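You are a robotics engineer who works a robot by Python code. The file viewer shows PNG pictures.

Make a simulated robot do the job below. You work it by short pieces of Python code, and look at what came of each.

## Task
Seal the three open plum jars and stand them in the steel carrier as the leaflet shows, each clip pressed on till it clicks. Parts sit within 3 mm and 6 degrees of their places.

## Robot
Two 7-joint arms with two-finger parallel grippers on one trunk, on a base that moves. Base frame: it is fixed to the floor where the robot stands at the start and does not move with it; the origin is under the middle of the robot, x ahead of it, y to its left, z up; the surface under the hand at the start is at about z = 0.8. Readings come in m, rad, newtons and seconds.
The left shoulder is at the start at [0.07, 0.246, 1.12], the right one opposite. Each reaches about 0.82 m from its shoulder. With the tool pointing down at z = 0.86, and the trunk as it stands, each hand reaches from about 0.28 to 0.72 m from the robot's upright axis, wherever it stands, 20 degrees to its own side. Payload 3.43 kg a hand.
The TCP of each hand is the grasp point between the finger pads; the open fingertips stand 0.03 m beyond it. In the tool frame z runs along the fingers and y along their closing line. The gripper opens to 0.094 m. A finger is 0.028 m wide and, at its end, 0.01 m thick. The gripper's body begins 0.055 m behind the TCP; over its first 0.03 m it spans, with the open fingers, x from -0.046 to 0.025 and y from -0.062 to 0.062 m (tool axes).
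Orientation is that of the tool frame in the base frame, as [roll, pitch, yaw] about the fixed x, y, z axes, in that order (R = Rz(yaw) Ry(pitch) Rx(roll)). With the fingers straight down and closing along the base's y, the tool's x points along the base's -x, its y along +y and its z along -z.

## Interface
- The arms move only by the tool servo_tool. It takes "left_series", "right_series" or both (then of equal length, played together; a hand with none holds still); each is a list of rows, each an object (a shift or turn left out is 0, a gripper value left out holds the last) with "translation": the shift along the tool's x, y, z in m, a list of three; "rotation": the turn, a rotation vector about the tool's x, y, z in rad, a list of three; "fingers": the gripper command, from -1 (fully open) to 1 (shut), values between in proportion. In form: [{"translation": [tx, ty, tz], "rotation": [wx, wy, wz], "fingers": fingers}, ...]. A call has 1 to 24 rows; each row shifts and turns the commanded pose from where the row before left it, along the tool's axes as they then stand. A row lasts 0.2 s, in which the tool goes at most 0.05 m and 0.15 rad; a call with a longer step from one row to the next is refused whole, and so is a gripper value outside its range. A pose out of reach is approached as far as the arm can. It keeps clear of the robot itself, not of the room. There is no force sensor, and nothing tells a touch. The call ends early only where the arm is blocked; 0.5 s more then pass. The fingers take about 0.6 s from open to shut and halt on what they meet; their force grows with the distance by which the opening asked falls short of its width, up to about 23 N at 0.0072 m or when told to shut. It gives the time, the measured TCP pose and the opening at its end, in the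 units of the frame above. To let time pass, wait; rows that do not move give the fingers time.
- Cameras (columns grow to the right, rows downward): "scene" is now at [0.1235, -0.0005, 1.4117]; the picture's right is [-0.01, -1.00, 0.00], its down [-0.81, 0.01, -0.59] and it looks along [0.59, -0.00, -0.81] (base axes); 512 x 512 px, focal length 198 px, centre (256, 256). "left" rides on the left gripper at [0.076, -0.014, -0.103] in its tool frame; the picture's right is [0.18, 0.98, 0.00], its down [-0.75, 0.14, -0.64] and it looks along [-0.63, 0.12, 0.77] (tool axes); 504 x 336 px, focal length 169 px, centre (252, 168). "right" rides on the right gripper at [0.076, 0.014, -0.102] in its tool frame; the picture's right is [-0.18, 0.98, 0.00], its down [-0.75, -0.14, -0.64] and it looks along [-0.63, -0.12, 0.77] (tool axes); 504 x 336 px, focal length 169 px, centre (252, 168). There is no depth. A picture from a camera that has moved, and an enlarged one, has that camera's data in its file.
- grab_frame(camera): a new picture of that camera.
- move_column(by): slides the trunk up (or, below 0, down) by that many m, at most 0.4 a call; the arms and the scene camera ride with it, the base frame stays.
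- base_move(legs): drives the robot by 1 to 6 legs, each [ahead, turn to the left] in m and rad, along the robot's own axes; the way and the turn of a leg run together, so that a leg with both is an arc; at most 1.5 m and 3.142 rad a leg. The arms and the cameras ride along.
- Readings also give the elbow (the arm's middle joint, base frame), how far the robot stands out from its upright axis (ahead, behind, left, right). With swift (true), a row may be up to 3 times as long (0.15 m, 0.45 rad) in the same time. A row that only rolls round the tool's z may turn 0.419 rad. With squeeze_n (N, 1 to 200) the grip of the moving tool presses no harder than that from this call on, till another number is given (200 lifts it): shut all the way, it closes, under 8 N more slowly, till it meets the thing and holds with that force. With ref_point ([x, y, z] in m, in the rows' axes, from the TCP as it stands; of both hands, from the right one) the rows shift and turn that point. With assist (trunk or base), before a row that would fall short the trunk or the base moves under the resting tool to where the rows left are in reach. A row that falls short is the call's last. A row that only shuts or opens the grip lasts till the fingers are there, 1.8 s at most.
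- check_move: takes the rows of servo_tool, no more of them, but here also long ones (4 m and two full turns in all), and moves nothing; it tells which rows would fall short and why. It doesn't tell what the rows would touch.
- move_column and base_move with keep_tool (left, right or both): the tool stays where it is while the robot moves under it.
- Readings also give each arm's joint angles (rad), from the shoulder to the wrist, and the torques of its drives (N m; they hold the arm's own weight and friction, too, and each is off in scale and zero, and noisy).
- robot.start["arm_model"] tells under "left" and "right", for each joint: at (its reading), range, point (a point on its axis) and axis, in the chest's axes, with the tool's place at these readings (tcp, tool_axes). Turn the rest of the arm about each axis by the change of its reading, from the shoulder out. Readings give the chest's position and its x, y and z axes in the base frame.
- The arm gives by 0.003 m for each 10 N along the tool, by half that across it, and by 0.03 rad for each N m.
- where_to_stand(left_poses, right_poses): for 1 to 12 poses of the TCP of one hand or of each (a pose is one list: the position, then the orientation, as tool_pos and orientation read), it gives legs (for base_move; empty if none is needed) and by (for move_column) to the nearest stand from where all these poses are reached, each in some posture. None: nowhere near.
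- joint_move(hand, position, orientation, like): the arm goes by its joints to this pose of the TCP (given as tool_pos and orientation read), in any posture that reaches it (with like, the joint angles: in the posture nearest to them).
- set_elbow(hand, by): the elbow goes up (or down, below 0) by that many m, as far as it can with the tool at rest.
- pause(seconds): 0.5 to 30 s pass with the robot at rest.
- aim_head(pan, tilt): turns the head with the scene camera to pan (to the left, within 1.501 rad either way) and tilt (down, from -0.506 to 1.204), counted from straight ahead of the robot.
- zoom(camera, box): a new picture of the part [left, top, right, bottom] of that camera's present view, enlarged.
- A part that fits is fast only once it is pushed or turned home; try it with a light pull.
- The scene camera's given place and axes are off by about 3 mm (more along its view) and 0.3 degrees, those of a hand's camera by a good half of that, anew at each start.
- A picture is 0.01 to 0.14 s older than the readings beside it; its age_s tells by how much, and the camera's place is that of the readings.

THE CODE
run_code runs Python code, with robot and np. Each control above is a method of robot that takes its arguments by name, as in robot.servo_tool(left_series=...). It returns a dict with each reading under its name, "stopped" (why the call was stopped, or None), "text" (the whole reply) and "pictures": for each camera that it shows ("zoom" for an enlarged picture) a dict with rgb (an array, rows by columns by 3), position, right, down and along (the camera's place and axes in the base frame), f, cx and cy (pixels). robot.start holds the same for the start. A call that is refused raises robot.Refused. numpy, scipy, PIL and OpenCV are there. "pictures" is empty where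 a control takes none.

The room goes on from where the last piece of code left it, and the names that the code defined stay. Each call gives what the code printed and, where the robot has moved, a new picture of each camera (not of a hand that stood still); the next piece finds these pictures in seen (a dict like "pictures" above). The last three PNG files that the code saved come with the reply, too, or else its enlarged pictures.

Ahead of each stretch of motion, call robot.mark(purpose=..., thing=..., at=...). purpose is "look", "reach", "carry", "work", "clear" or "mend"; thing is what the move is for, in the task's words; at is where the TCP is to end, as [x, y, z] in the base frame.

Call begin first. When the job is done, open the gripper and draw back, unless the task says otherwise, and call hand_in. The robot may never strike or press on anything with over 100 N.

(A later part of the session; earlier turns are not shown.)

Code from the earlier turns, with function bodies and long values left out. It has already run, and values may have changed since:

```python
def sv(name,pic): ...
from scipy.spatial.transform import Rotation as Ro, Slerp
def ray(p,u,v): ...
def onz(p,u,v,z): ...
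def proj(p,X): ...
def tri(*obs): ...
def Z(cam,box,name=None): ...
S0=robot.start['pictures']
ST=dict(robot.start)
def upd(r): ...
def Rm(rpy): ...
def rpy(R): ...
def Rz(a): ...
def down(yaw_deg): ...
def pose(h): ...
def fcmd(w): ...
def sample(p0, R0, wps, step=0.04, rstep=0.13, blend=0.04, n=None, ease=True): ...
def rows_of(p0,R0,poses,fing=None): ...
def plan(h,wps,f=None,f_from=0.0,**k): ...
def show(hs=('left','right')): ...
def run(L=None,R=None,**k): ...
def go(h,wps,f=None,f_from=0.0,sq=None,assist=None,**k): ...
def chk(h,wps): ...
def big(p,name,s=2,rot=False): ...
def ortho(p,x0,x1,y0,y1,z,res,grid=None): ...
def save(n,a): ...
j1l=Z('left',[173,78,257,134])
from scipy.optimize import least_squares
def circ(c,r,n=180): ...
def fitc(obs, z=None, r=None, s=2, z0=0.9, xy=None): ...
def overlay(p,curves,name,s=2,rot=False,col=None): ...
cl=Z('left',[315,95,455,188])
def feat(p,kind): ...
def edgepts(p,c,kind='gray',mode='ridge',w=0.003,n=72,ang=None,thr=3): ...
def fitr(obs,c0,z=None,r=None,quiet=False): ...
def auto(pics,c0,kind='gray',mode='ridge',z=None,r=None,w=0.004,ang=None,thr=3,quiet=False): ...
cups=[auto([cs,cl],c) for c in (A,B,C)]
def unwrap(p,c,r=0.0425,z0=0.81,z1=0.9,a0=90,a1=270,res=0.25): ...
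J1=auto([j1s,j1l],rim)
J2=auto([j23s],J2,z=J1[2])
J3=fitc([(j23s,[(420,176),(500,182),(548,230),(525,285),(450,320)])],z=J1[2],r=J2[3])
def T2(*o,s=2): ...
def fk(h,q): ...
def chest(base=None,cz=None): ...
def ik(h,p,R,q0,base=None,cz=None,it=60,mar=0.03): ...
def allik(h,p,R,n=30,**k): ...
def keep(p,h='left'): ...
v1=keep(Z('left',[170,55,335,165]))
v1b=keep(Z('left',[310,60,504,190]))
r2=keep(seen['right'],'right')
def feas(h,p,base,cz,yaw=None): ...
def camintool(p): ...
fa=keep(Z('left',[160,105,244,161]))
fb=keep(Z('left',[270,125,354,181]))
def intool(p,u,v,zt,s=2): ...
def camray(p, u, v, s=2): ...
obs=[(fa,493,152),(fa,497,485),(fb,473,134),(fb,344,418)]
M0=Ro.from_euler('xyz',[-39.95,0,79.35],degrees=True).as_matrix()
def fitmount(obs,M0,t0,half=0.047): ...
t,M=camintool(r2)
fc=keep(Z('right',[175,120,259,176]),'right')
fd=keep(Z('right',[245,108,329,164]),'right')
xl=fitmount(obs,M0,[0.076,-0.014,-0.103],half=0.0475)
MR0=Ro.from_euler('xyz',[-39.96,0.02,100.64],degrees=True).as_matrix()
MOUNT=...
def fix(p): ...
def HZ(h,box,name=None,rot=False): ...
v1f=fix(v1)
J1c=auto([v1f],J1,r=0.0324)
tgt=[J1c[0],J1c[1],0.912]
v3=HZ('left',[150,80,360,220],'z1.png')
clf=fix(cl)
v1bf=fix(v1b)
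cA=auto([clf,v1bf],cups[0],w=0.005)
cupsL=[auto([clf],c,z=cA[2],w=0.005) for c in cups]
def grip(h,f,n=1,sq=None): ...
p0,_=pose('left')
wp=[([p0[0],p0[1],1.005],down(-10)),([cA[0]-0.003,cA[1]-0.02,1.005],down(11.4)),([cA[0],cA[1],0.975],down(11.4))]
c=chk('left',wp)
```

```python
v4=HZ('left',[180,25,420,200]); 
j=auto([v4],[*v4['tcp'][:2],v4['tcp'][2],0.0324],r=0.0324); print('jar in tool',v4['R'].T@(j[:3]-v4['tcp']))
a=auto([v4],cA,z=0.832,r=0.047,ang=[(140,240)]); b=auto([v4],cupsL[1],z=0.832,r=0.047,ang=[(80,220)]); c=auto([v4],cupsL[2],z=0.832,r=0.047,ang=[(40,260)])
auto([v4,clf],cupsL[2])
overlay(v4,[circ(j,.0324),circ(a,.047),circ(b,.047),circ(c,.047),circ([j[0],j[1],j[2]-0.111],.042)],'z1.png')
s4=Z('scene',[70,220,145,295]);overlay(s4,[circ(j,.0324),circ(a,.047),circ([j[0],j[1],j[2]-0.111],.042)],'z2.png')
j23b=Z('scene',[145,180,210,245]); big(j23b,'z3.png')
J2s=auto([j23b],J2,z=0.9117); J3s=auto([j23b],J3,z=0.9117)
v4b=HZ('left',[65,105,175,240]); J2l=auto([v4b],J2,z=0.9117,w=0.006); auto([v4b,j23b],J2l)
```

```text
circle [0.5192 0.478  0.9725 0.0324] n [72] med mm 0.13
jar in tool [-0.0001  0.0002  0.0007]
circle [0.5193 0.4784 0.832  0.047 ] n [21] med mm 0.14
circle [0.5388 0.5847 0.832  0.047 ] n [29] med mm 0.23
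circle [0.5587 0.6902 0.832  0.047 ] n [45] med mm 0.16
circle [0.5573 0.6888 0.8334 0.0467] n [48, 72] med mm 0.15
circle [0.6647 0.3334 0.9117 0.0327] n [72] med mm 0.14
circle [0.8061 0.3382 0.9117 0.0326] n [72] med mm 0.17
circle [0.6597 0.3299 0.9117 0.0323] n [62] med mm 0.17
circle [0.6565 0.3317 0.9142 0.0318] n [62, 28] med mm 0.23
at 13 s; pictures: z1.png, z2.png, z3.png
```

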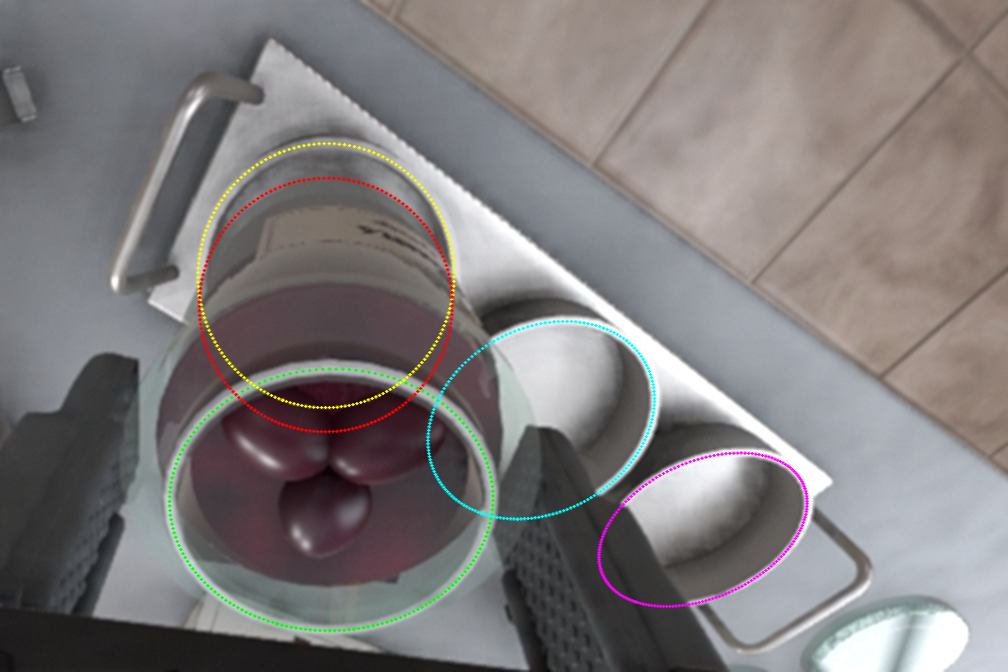

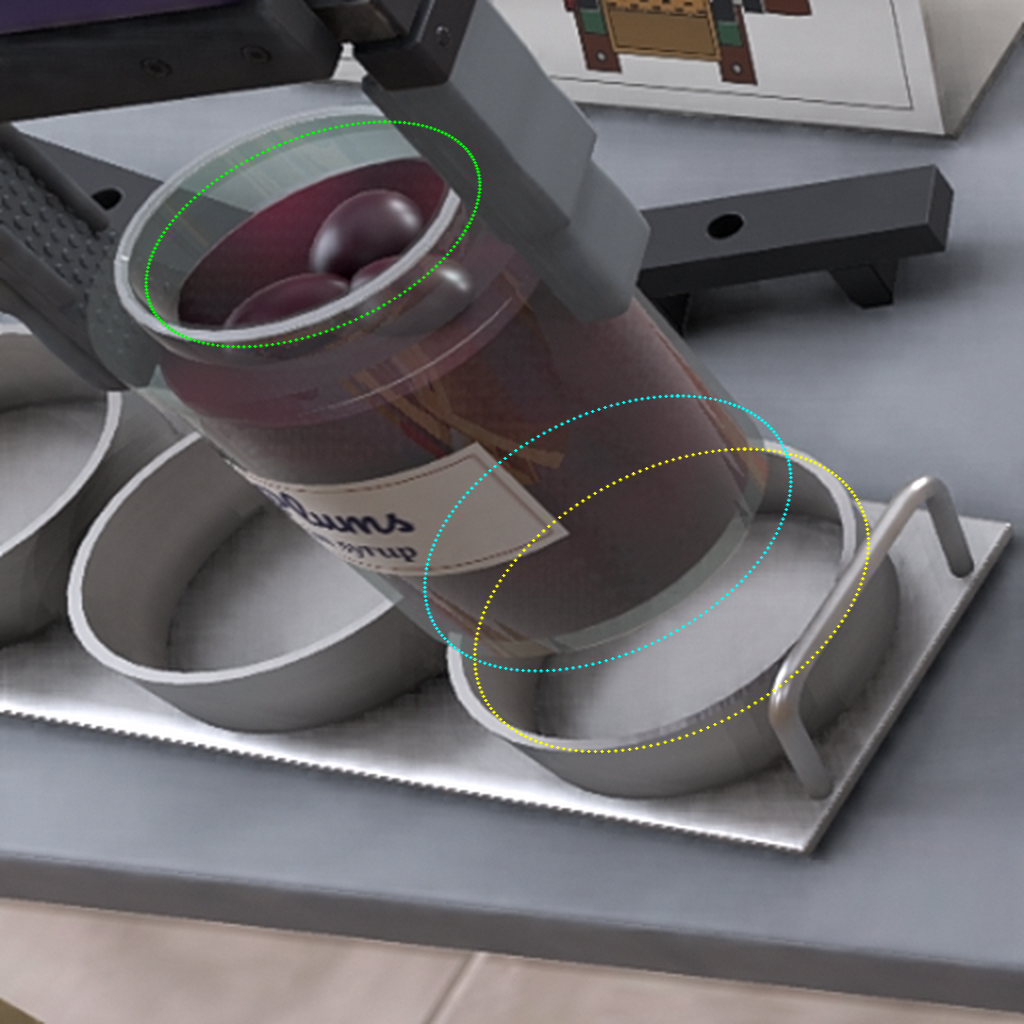

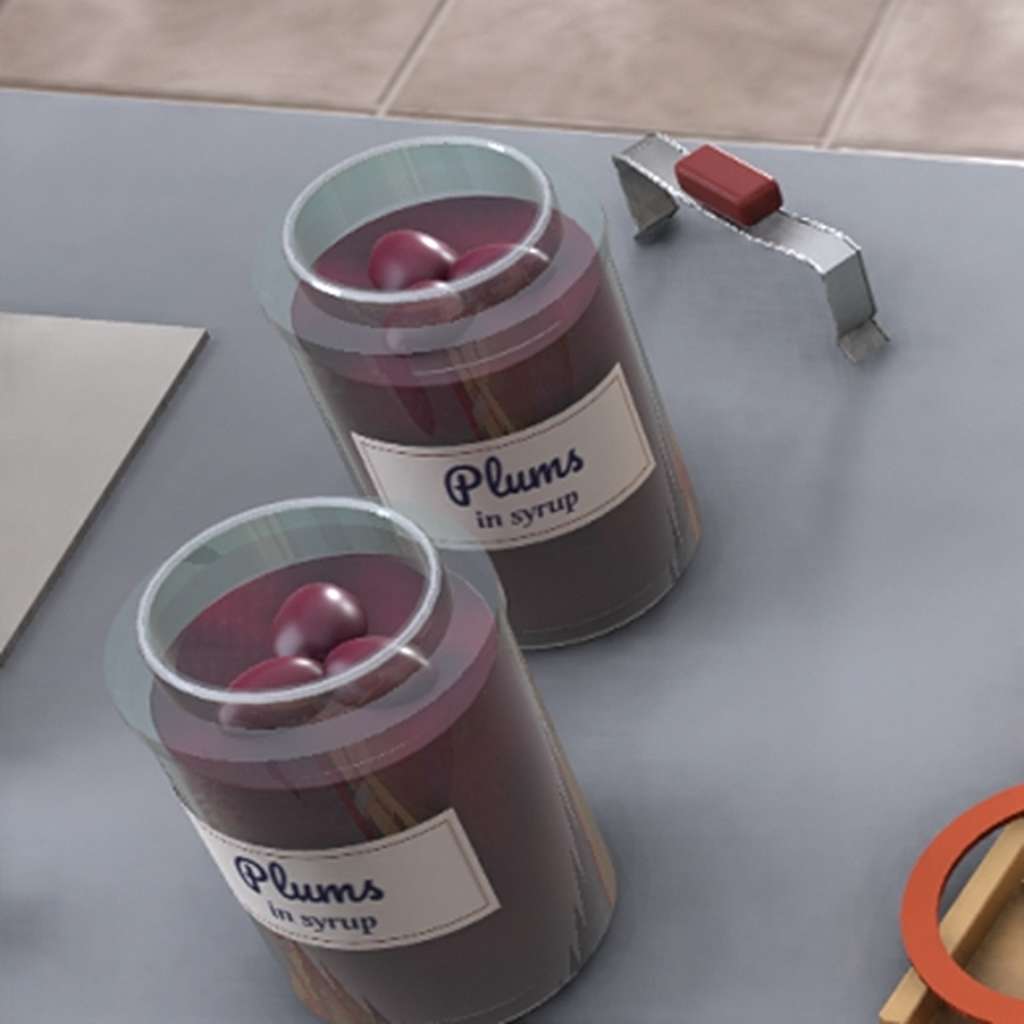

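```python
CUP=[np.array([0.5190,0.4785]),np.array([0.5386,0.5845]),np.array([0.5583,0.6903])]
tgt=[0.5192,0.4786,0.9162]
robot.mark(purpose='carry',thing='near plum jar',at=tgt)
go('left',[([tgt[0],tgt[1],0.95],down(11.4)),(tgt,down(11.4))],step=0.014,blend=0.005)
v5=HZ('left',[180,25,420,200]); 
j=auto([v5],[*v5['tcp'][:2],v5['tcp'][2],0.0324],r=0.0324); print('jar in tool',v5['R'].T@(j[:3]-v5['tcp']))
a=auto([v5],cA,z=0.832,r=0.047,ang=[(140,240)])
overlay(v5,[circ(j,.0324),circ(a,.047)],'z1.png')
s5=Z('scene',[75,225,150,300]);big(s5,'z2.png'); print(ST['left_joint torques'])
```

```text
left [0.5208 0.4787 0.9206] [-179.9    0.1 -168.6] open 0.0874 q [ 2.47  0.74  0.03  1.46 -0.38 -1.18  0.46] elb [0.23 0.44 1.27]
t 15.0 base [-0.0013, -0.0021, 0.004] chest [0.0004, -0.0001, 1.1192] stopped None
circle [0.521  0.4784 0.9196 0.0324] n [72] med mm 0.13
jar in tool [-0.0001  0.0001  0.0003]
circle [0.5213 0.4789 0.832  0.047 ] n [21] med mm 0.11
[15.68, -8.53, 5.68, -5.94, -0.08, 0.1, 0.07]
at 15 s; pictures: scene, left, z1.png, z2.png
```

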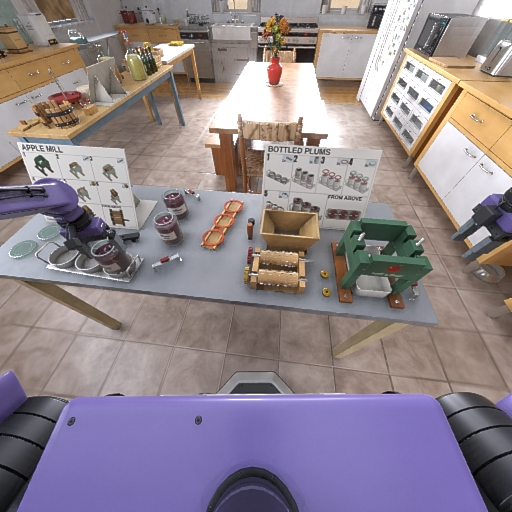

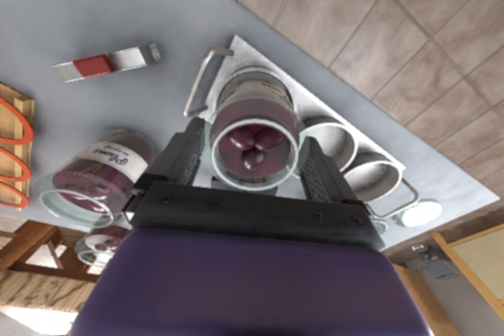

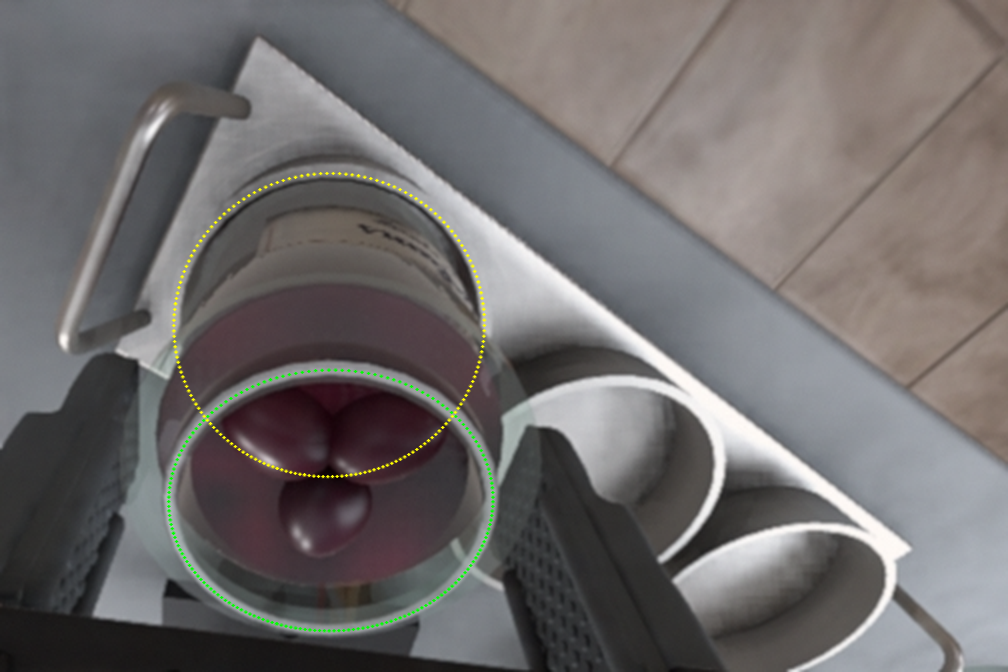

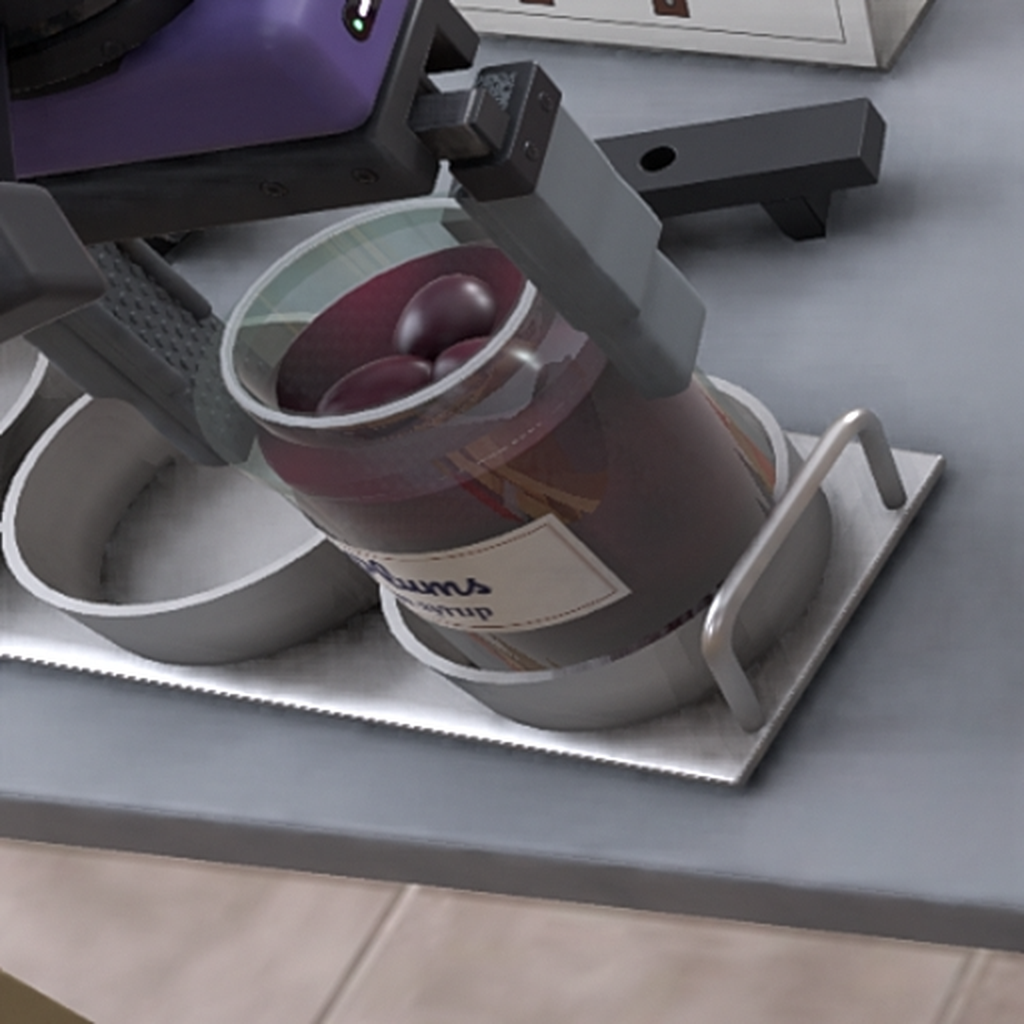

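```python
b=auto([v5],cupsL[1],z=0.832,r=0.047,ang=[(80,220)]); c=auto([v5],cupsL[2],z=0.832,r=0.047,ang=[(100,230)])
c=auto([v5],c,r=0.047,ang=[(100,230)])
h1=auto([s4],[0.5192,0.484,0.9735,0.0325],z=0.9725,w=0.006); h2=auto([s5],[0.5205,0.485,0.92,0.0325],z=0.9196,w=0.006)
for s_,nm in((s4,'s4'),(s5,'s5')): print(nm,s_['position']); auto([s_],[0.54,0.59,0.832,0.047],z=0.832,w=0.006,ang=[(100,260)])
print(fk('left',ST['left_joint angles'])[0]+ST['chest position'], v5['raw'][2], v5['tcp'])
print(ST['text'])
pc=T2((s5,738,783),(v5,258,38));print('plate corner',pc, T2((s4,808,850),(v4,270,38)), T2((v5,258,38),(v4,270,38)), T2((v5,258,38),(clf,218,66)),T2((v4,270,38),(clf,218,66)),T2((v1bf,768,38),(clf,218,66)))
```

```text
circle [0.54  0.585 0.832 0.047] n [29] med mm 0.30
circle [0.5605 0.6919 0.832  0.047 ] n [27] med mm 0.21
circle [0.5585 0.6834 0.8383 0.047 ] n [27] med mm 0.11
circle [0.5232 0.4855 0.9725 0.033 ] n [60] med mm 0.12
circle [0.5218 0.4836 0.9196 0.0328] n [61] med mm 0.11
s4 [0.1247 0.0004 1.4114]
circle [0.5445 0.5903 0.832  0.0496] n [29] med mm 0.25
s5 [0.1244 0.0002 1.4118]
circle [0.5426 0.5899 0.832  0.048 ] n [28] med mm 0.11
[0.5198 0.478  0.9192] [0.5208 0.4787 0.9206] [0.5209 0.4783 0.92  ]
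time_s: 15.0
left_tool_pos: [0.5208, 0.4787, 0.9206]
left_orientation: [-3.139, 0.001, -2.942]
left_opening: 0.0874
left_joint angles: [2.47, 0.74, 0.033, 1.456, -0.379, -1.183, 0.457]
left_joint torques: [15.68, -8.53, 5.68, -5.94, -0.08, 0.1, 0.07]
left_elbow: [0.2262, 0.44, 1.2703]
right_tool_pos: [0.4414, -0.538, 1.0394]
right_orientation: [-3.141, 0.001, -1.694]
right_opening: 0.0496
right_joint angles: [2.41, 1.489, 0.983, 1.574, -0.67, -2.293, -0.534]
right_joint torques: [12.12, -12.25, 11.78, -0.35, 0.02, 0.2, -0.11]
right_elbow: [0.1159, -0.5331, 1.1438]
left joints allow a turn about the tool's z of: [3.84, -3.316]
trunk travel left (down, up): [-0.7, 0.14]
robot x, y, heading: [-0.0013, -0.0021, 0.004]
stands out: [0.57, 0.272, 0.54, 0.64]
chest position: [0.0004, -0.0001, 1.1192]
chest axes: [[1.0, 0.0, -0.0008], [0.0, 1.0, -0.0006], [0.0008, 0.0006, 1.0]]
head pan, tilt: [-0.007, 0.937]
plate corner (array([0.4589, 0.4342, 0.807 ]), [0.0013, 0.0013]) (array([0.458 , 0.4339, 0.8074]), [0.0003, 0.0003]) (array([0.456 , 0.4368, 0.8684]), [0.0006, 0.0006]) (array([0.4597, 0.4334, 0.8039]), [0.0005, 0.0005]) (array([0.4588, 0.4334, 0.8042]), [0.0004, 0.0004]) (array([0.4587, 0.435 , 0.8006]), [0.0013, 0.0013])
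at 15 s; pictures: none, as the robot has not moved
```

```python
robot.mark(purpose='carry',thing='near plum jar',at=[0.5195,0.4785,0.918])
r=upd(robot.servo_tool(left_series=[{'translation':[0,0,0.002]}])); show(['left'])
robot.mark(purpose='clear',thing='near plum jar',at=[0.44,0.33,0.975])
grip('left',-1.0)
p0,R0=pose('left')
go('left',[([p0[0],p0[1],0.975],R0),([0.44,0.33,0.975],down(20))],blend=0.02)
robot.mark(purpose='reach',thing='second plum jar',at=[0.66,0.33,0.975])
r=upd(robot.base_move(legs=[[0.22,0.0]])); print(r['text'])
```

```text
left [0.5207 0.4787 0.9206] [-179.9    0.1 -168.6] open 0.0874 q [ 2.47  0.74  0.03  1.45 -0.38 -1.18  0.46] elb [0.23 0.44 1.27]
t 15.5 base [-0.0013, -0.0021, 0.004] chest [0.0001, -0.0005, 1.1193] stopped None
opening 0.0941
left [0.4397 0.3275 0.9735] [ 180.     0.  -160.3] open 0.0941 q [ 2.86  0.48 -0.01  2.03 -0.34 -1.04  0.88] elb [0.17 0.38 1.36]
t 19.0 base [-0.0013, -0.0021, 0.004] chest [0.0003, -0.0004, 1.1192] stopped None
time_s: 21.1
left_tool_pos: [0.6624, 0.3299, 0.9729]
left_orientation: [3.138, -0.002, -2.796]
left_opening: 0.0941
left_joint angles: [2.855, 0.489, -0.01, 2.028, -0.335, -1.04, 0.881]
left_joint torques: [10.2, -4.28, 3.84, -5.3, 0.1, -0.09, 0.13]
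left_elbow: [0.3894, 0.3815, 1.3559]
right_tool_pos: [0.6638, -0.5375, 1.0377]
right_orientation: [-3.141, 0.001, -1.693]
right_opening: 0.0496
right_joint angles: [2.412, 1.487, 0.984, 1.574, -0.667, -2.299, -0.532]
right_joint torques: [12.34, -12.83, 11.69, -0.8, 0.18, 0.11, -0.08]
right_elbow: [0.3353, -0.5326, 1.1455]
trunk travel left (down, up): [-0.699, 0.141]
robot x, y, heading: [0.2235, 0.0015, -0.002]
stands out: [0.501, 0.272, 0.451, 0.64]
chest position: [0.2241, 0.0003, 1.1184]
chest axes: [[1.0, 0.0022, -0.0014], [-0.0022, 1.0, 0.0001], [0.0014, -0.0001, 1.0]]
head pan, tilt: [-0.007, 0.937]
at 21 s; pictures: scene, right, left
```

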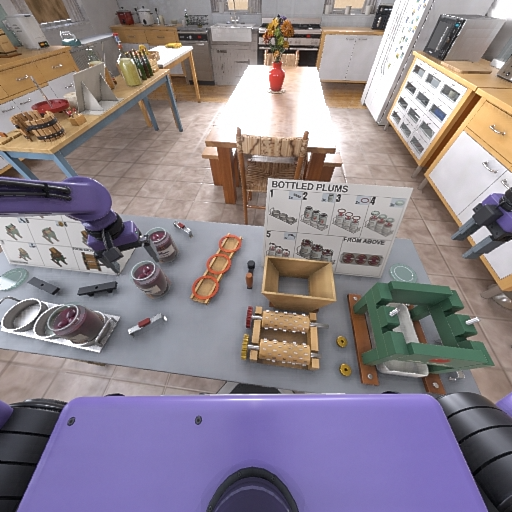

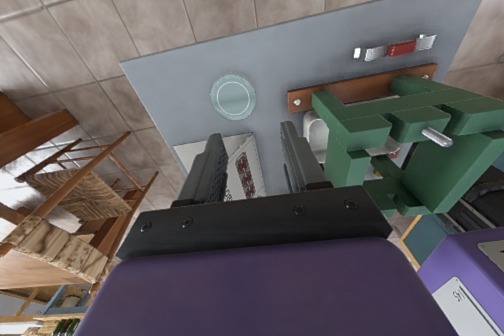

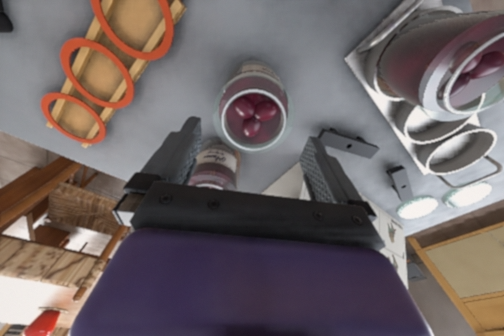

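```python
S3=dict(seen)
v6=HZ('left',[170,50,335,160]); J2c=auto([v6],[0.66,0.33,0.912,0.0324],r=0.0324,w=0.006); auto([v6],J2c,z=0.912)
v6r=HZ('left',[10,0,220,150],'z2.png')
RG=[auto([v6r],[x-0.003,y-0.003,0.814,0.044],'orange','down',w=0.008,z=0.814) for x,y in [(0.658,0.168),(0.7525,0.133),(0.8469,0.0989)]]
sA=Z('scene',[35,280,115,360]); JA=auto([sA],[0.522,0.482,0.918,0.0326],z=0.918,w=0.007)
sJ=Z('scene',[120,220,195,295]); J2s=auto([sJ],[0.663,0.333,0.912,0.0326],z=0.912,w=0.007);J3s=auto([sJ],[0.804,0.337,0.912,0.0326],z=0.912,w=0.007)
save('z1.png',np.vstack([unwrap(v6,J2c,z0=0.825,z1=0.885,a0=100,a1=290),unwrap(sJ,J2s,z0=0.825,z1=0.885,a0=100,a1=290),unwrap(sJ,J3s,z0=0.825,z1=0.885,a0=100,a1=290),unwrap(sA,JA,z0=0.83,z1=0.89,a0=100,a1=290)]))
big(sA,'z3.png')
r3=keep(Z('right',[190,68,280,128]),'right'); r3c=keep(Z('right',[340,15,450,88]),'right')
```

```text
circle [0.6613 0.3285 0.9113 0.0324] n [72] med mm 0.06
circle [0.661  0.3283 0.912  0.0323] n [72] med mm 0.05
circle [0.6559 0.1653 0.814  0.0438] n [43] med mm 0.07
circle [0.7496 0.1318 0.814  0.0438] n [72] med mm 0.13
circle [0.8431 0.0983 0.814  0.0438] n [72] med mm 0.13
circle [0.5207 0.4847 0.918  0.0327] n [72] med mm 0.10
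circle [0.6624 0.3328 0.912  0.0326] n [72] med mm 0.12
circle [0.8037 0.3378 0.912  0.0326] n [67] med mm 0.14
at 21 s; pictures: z2.png, z1.png, z3.png
```

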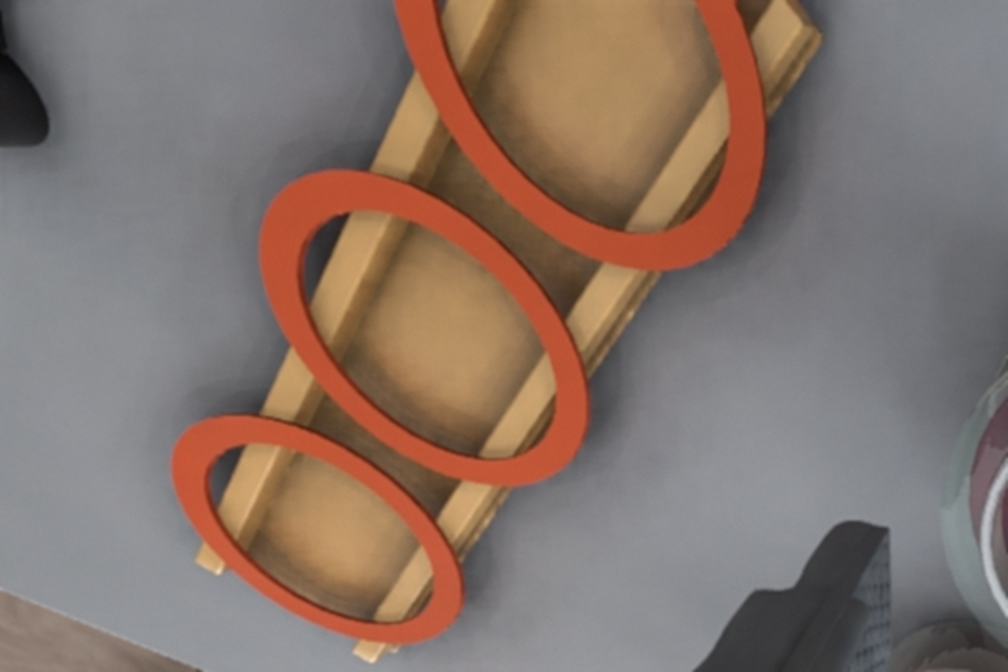

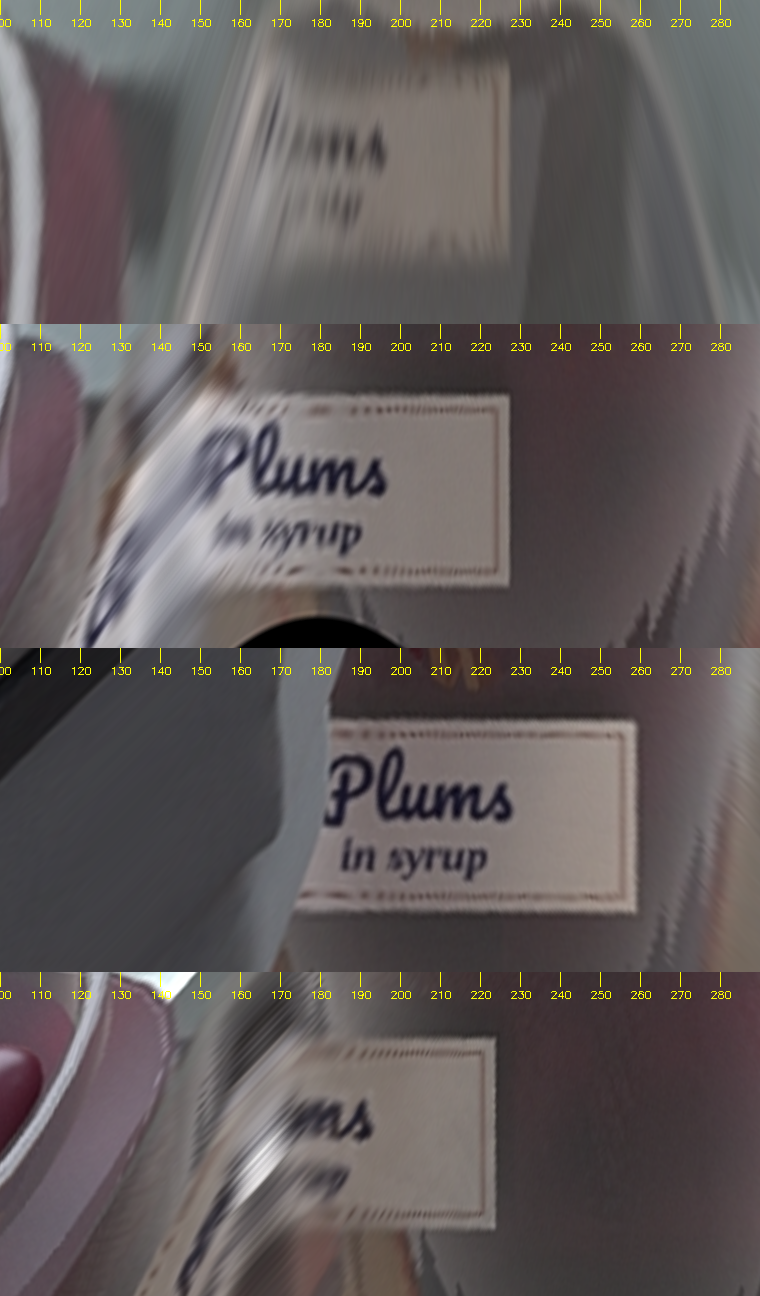

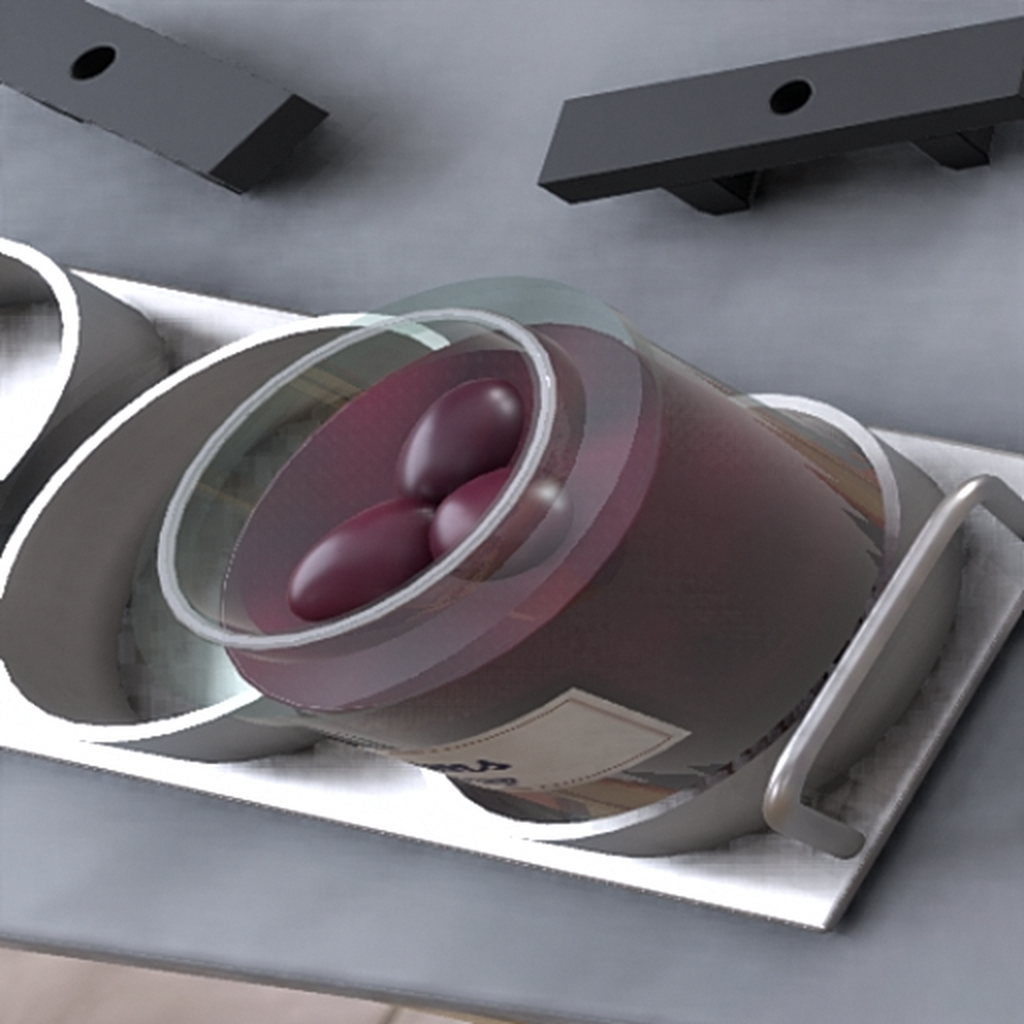

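```python
def jar_in_tool(name=None,h='left'):
    v=HZ(h,[150,70,360,210]); j=auto([v],[*v['tcp'][:2],v['tcp'][2],0.0324],r=0.0324,w=0.006,quiet=True); j=auto([v],j,r=0.0324)
    t=v['R'].T@(j[:3]-v['tcp']);print('jar in tool',t)
    if name: overlay(v,[circ(j,.0324)],name)
    return v,j,t
tgt=[J2c[0],J2c[1],0.912]
robot.mark(purpose='reach',thing='second plum jar',at=[float(x) for x in tgt])
go('left',[([tgt[0],tgt[1],0.948],down(20)),(tgt,down(20))],step=0.02,blend=0.005)
v,j,t=jar_in_tool('z1.png'); zpick=pose('left')[0][2]
wp=[([tgt[0],tgt[1],1.05],down(20)),([0.60,0.58,1.05],down(18)),([CUP[2][0],CUP[2][1],1.02],down(17)),([CUP[2][0],CUP[2][1],0.975],down(17))]
c=chk('left',wp)
```

```text
left [0.6608 0.3274 0.9121] [ 179.9   -0.1 -160.2] open 0.0941 q [ 2.7   0.47 -0.02  2.04 -0.44 -0.84  0.86] elb [0.43 0.38 1.34]
t 22.6 base [0.2234, 0.0015, -0.002] chest [0.2216, 0.0011, 1.1194] stopped None
circle [0.6616 0.3284 0.9122 0.0324] n [72] med mm 0.11
jar in tool [-0.0005  0.0009 -0.0009]
every row is in reach
at 23 s; pictures: scene, left, z1.png
```

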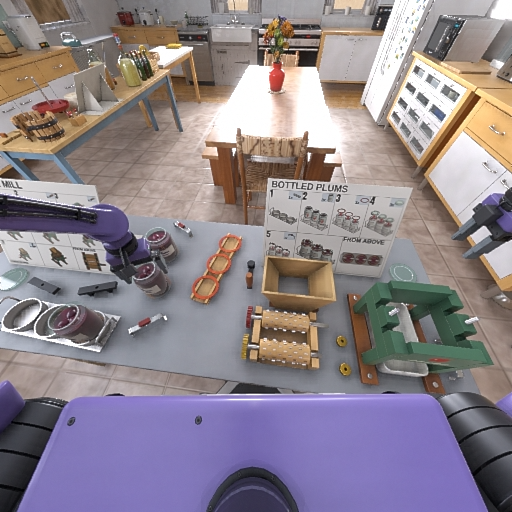

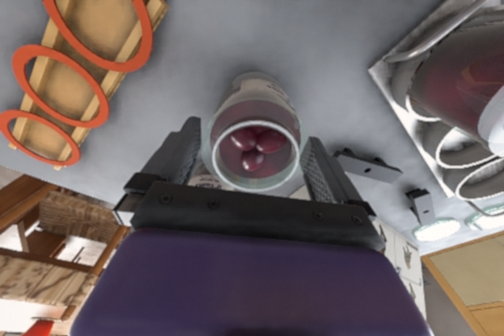

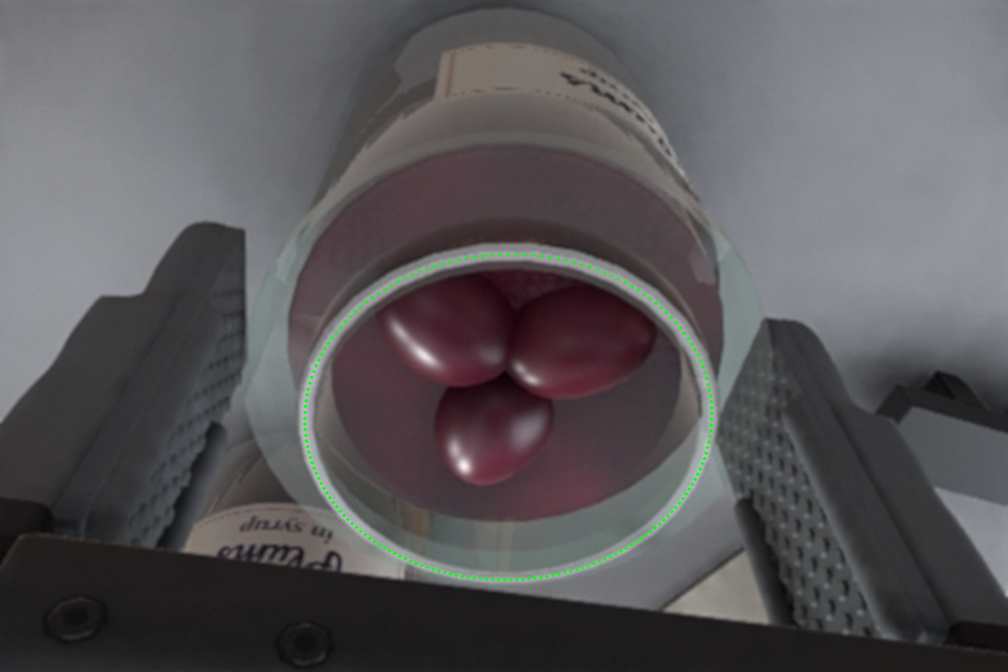

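```python
grip('left',1.0)
p0,_=pose('left')
wp=[([p0[0],p0[1],1.035],down(20)),([0.615,0.54,1.035],down(18)),([CUP[2][0]+0.003,CUP[2][1]-0.01,1.015],down(17)),([CUP[2][0],CUP[2][1],0.968],down(17))]
robot.mark(purpose='carry',thing='second plum jar',at=[float(CUP[2][0]),float(CUP[2][1]),0.918])
if ST['left_opening']>0.08: go('left',wp,step=0.035,blend=0.04)
v,j,t=jar_in_tool()
v7=HZ('left',[120,20,340,170])
c=auto([v7],[*CUP[2],0.832,0.047],z=0.832,r=0.047,ang=[(140,250)],w=0.005); b=auto([v7],[*CUP[1],0.832,0.047],z=0.832,r=0.047,ang=[(100,330)],w=0.005)
bot=v['tcp']+v['R']@(t+[0,0,0.111]);print('jar bottom',bot,'cup',c)
overlay(v7,[circ(j,.0324),circ(c,.047),circ(b,.047),circ(bot,.042)],'z1.png');
```

```text
opening 0.0872
left [0.5559 0.6903 0.9676] [-179.8    0.  -162.6] open 0.0872 q [ 2.66  0.59 -0.91  1.39  0.41 -1.18 -0.46] elb [0.41 0.42 1.32]
t 28.4 base [0.2234, 0.0015, -0.002] chest [0.223, 0.0013, 1.1182] stopped None
circle [0.5564 0.6904 0.9678 0.0324] n [72] med mm 0.21
jar in tool [-0.      0.0001 -0.0014]
circle [0.5607 0.6907 0.832  0.047 ] n [23] med mm 0.22
circle [0.5402 0.5863 0.832  0.047 ] n [21] med mm 0.08
jar bottom [0.5566 0.6901 0.8568] cup [0.5607 0.6907 0.832  0.047 ]
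at 28 s; pictures: scene, left, z1.png
```

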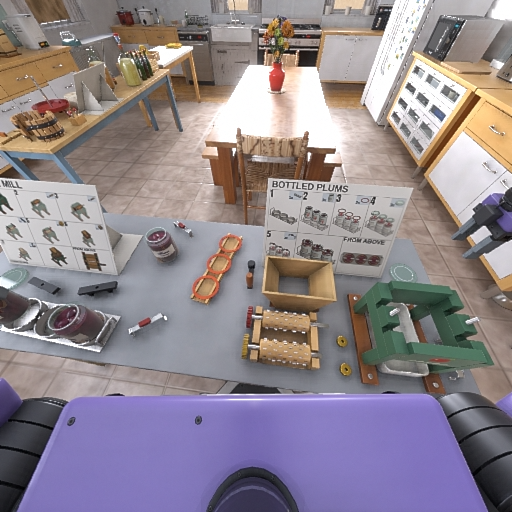

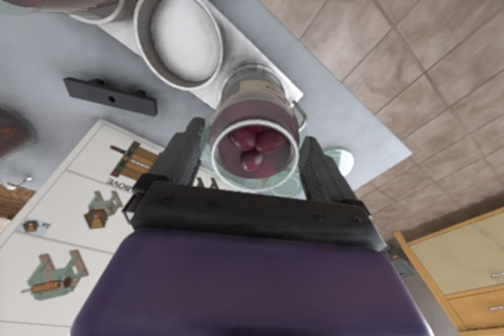

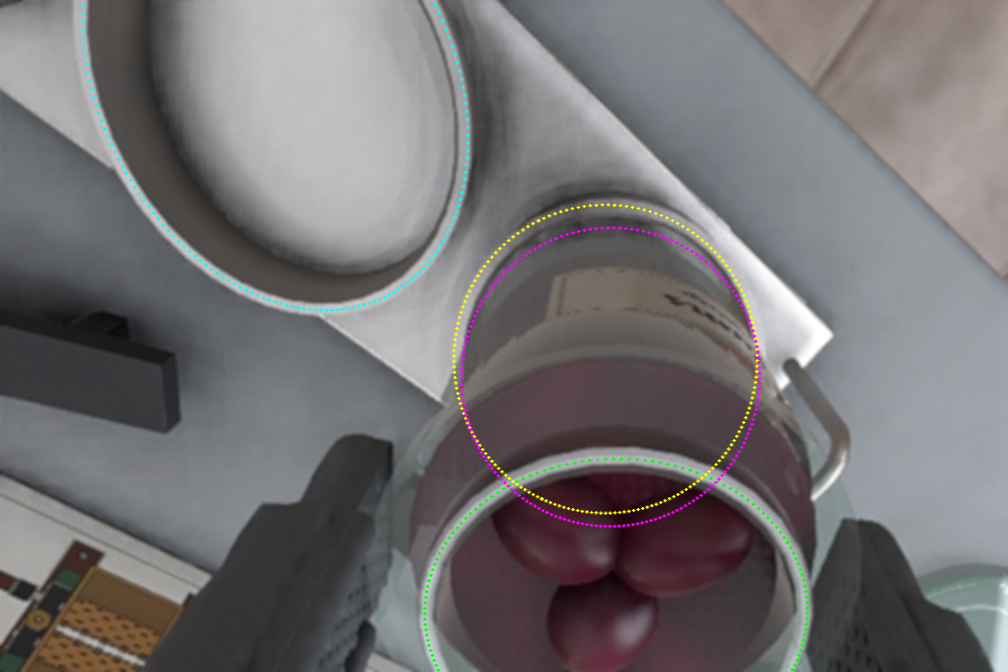

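```python
p0,_=pose('left'); d=np.array([0.5602,0.6914])-bot[:2]
tgt=[p0[0]+d[0],p0[1]+d[1],0.9165]
go('left',[([tgt[0],tgt[1],0.953],down(17)),(tgt,down(17))],step=0.013,blend=0.004)
v,j,t=jar_in_tool()
v8=HZ('left',[120,20,340,170])
c=auto([v8],[0.56,0.691,0.832,0.047],z=0.832,r=0.047,ang=[(140,250)],w=0.004); b=auto([v8],[0.54,0.586,0.832,0.047],z=0.832,r=0.047,ang=[(0,200)],w=0.005)
bot=v['tcp']+v['R']@(t+[0,0,0.111]);print('jar bottom',bot,'cup',c)
overlay(v8,[circ(j,.0324),circ(c,.047),circ(b,.047)],'z1.png');
```

```text
left [0.5596 0.6902 0.9184] [ 179.9   -0.2 -163.2] open 0.0872 q [ 2.57  0.66 -0.85  1.38  0.38 -1.08 -0.5 ] elb [0.43 0.44 1.29]
t 30.0 base [0.2234, 0.0015, -0.002] chest [0.222, 0.0, 1.1197] stopped None
circle [0.5595 0.6908 0.9189 0.0324] n [72] med mm 0.13
jar in tool [-0.0003  0.0001 -0.0012]
circle [0.5604 0.6917 0.832  0.047 ] n [23] med mm 0.10
circle [0.5389 0.5855 0.832  0.047 ] n [28] med mm 0.19
jar bottom [0.5591 0.6907 0.8079] cup [0.5604 0.6917 0.832  0.047 ]
at 30 s; pictures: scene, left, z1.png
```

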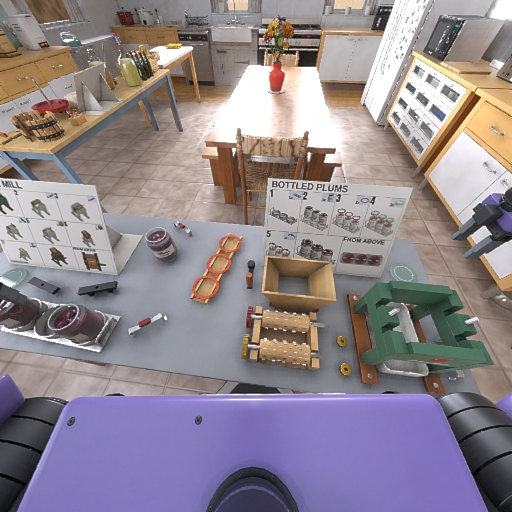

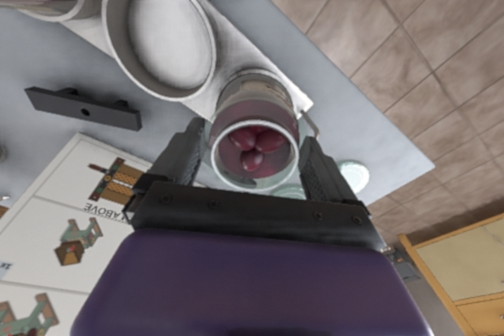

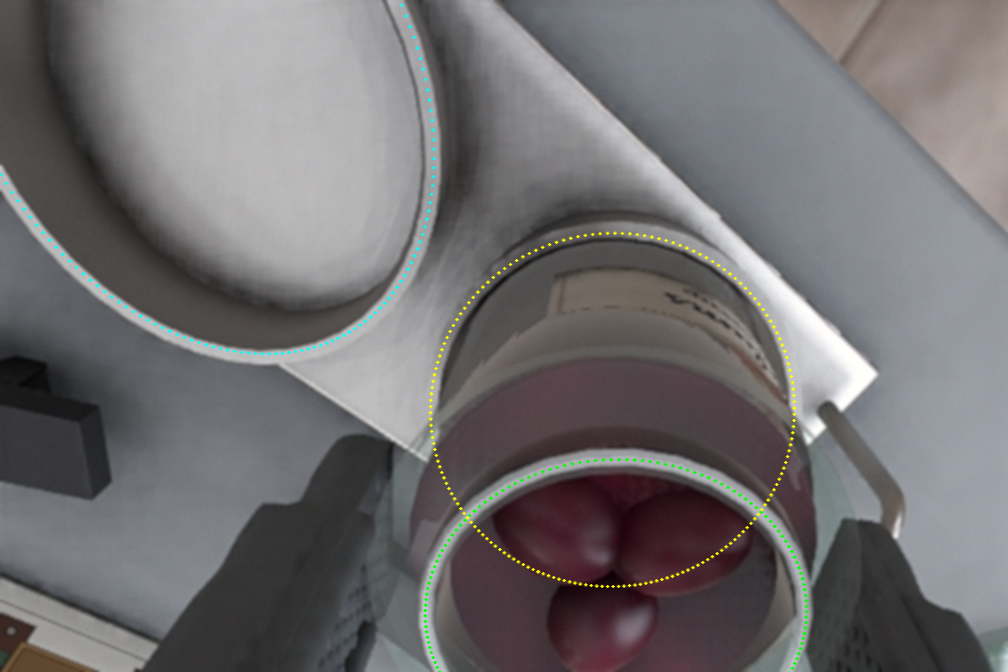

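```python
p0,R0=pose('left')
wp=[([p0[0],p0[1],0.985],R0),([0.68,0.45,0.985],down(0)),([0.8026,0.3335,0.972],down(-20))]
c=chk('left',wp)
if 'every row' in c['text']:
    robot.mark(purpose='clear',thing='second plum jar',at=[float(p0[0]),float(p0[1]),0.985])
    grip('left',-1.0)
    robot.mark(purpose='reach',thing='third plum jar',at=[0.8026,0.3335,0.972])
    go('left',wp,blend=0.025)
    v9=HZ('left',[170,50,335,160]); J3c=auto([v9],[0.8026,0.3335,0.912,0.0324],r=0.0324,w=0.006)
    v9c=HZ('left',[170,120,335,230],'z2.png')
    save('z1.png',unwrap(v9,J3c,z0=0.825,z1=0.885,a0=100,a1=290))
```

```text
every row is in reach
opening 0.094
left [0.8031 0.3325 0.97  ] [-179.8   -0.1  160.1] open 0.094 q [ 2.38  0.02 -0.22  1.37  0.5  -1.21 -0.28] elb [0.51 0.26 1.31]
t 34.7 base [0.2234, 0.0015, -0.002] chest [0.2217, -0.0005, 1.1202] stopped None
circle [0.8007 0.3314 0.9121 0.0324] n [72] med mm 0.06
at 35 s; pictures: scene, left, z2.png, z1.png
```

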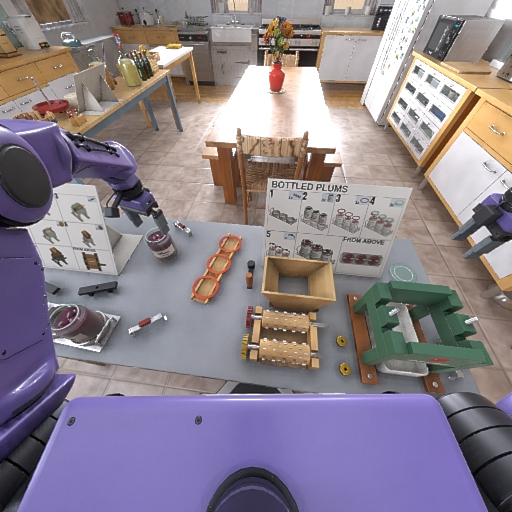

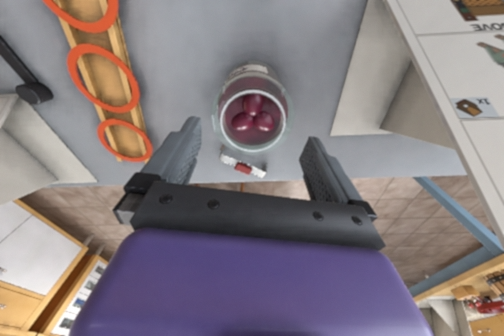

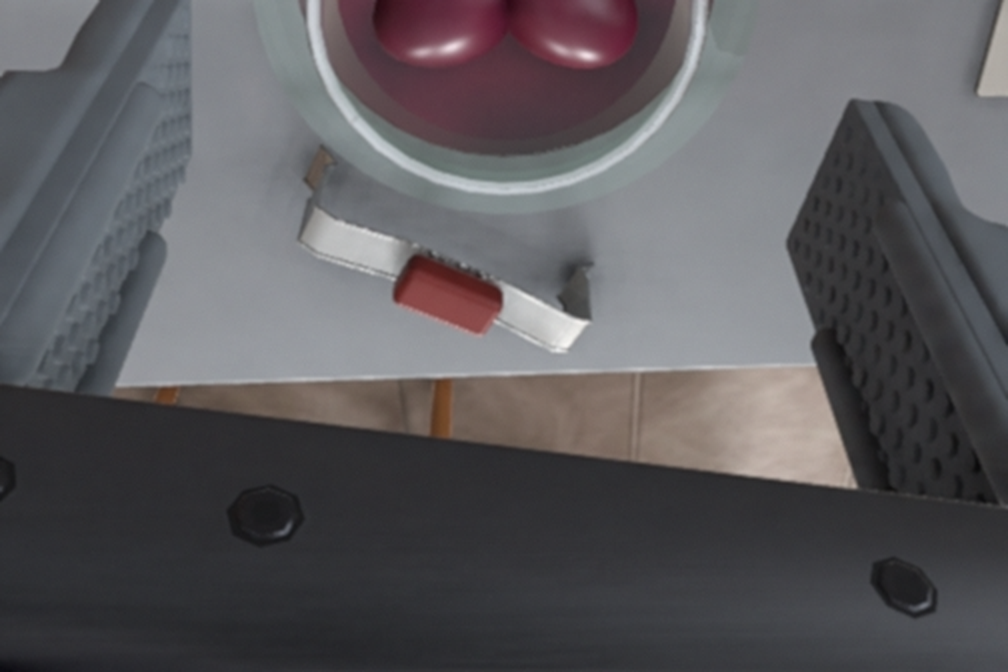

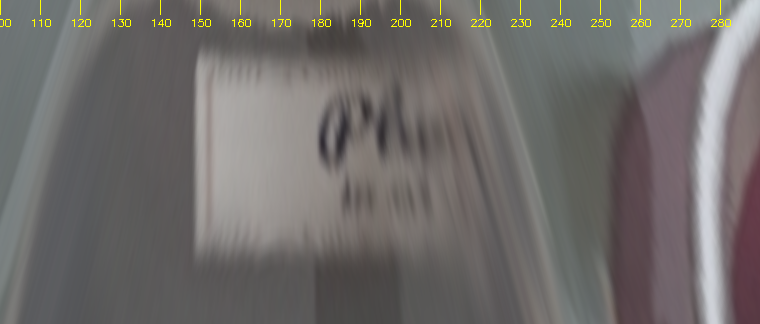

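```python
C2pts=[onz(v9c,u/2,v/2,0.834) for u,v in [(316,206),(299,241),(590,322),(567,350)]];C2=np.mean(C2pts,0);dd=C2pts[2]+C2pts[3]-C2pts[0]-C2pts[1];print('C2',C2,np.degrees(np.arctan2(dd[1],dd[0])),np.linalg.norm(dd)/2)
v9r=HZ('left',[10,10,220,170])
for k in(1,2): auto([v9r,v6r],RG[k],'orange','down',w=0.005)
v9t=v9['tcp'];p0,_=pose('left')
tgt=[J3c[0],J3c[1],0.912]
go('left',[([tgt[0],tgt[1],0.948],down(-20)),(tgt,down(-20))],step=0.02,blend=0.005)
v,j,t=jar_in_tool(); zpick=pose('left')[0][2]
p0,_=pose('left'); CB=np.array([0.5393,0.5857])
wp=[([p0[0],p0[1],1.04],down(-20)),([0.625,0.52,1.045],down(-42)),([CB[0],CB[1],1.045],down(-54.7)),([CB[0],CB[1],0.968],down(-54.7))]
c=chk('left',wp)
```

```text
C2 [0.9153 0.2955 0.834 ] 52.19771575398095 0.09075005825737809
circle [0.7485 0.1328 0.816  0.0435] n [71, 72] med mm 0.37
circle [0.8419 0.0991 0.8153 0.0435] n [72, 72] med mm 0.46
left [0.8003 0.331  0.9102] [179.7  -0.3 160. ] open 0.094 q [ 2.28  0.02 -0.21  1.4   0.46 -1.05 -0.33] elb [0.53 0.26 1.29]
t 36.0 base [0.2234, 0.0015, -0.002] chest [0.2218, -0.0005, 1.1202] stopped None
circle [0.8008 0.3322 0.9116 0.0324] n [71] med mm 0.15
jar in tool [-0.      0.0022 -0.0014]
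every row is in reach
at 36 s; pictures: scene, left, 100_zoom.png, 102_zoom.png
```

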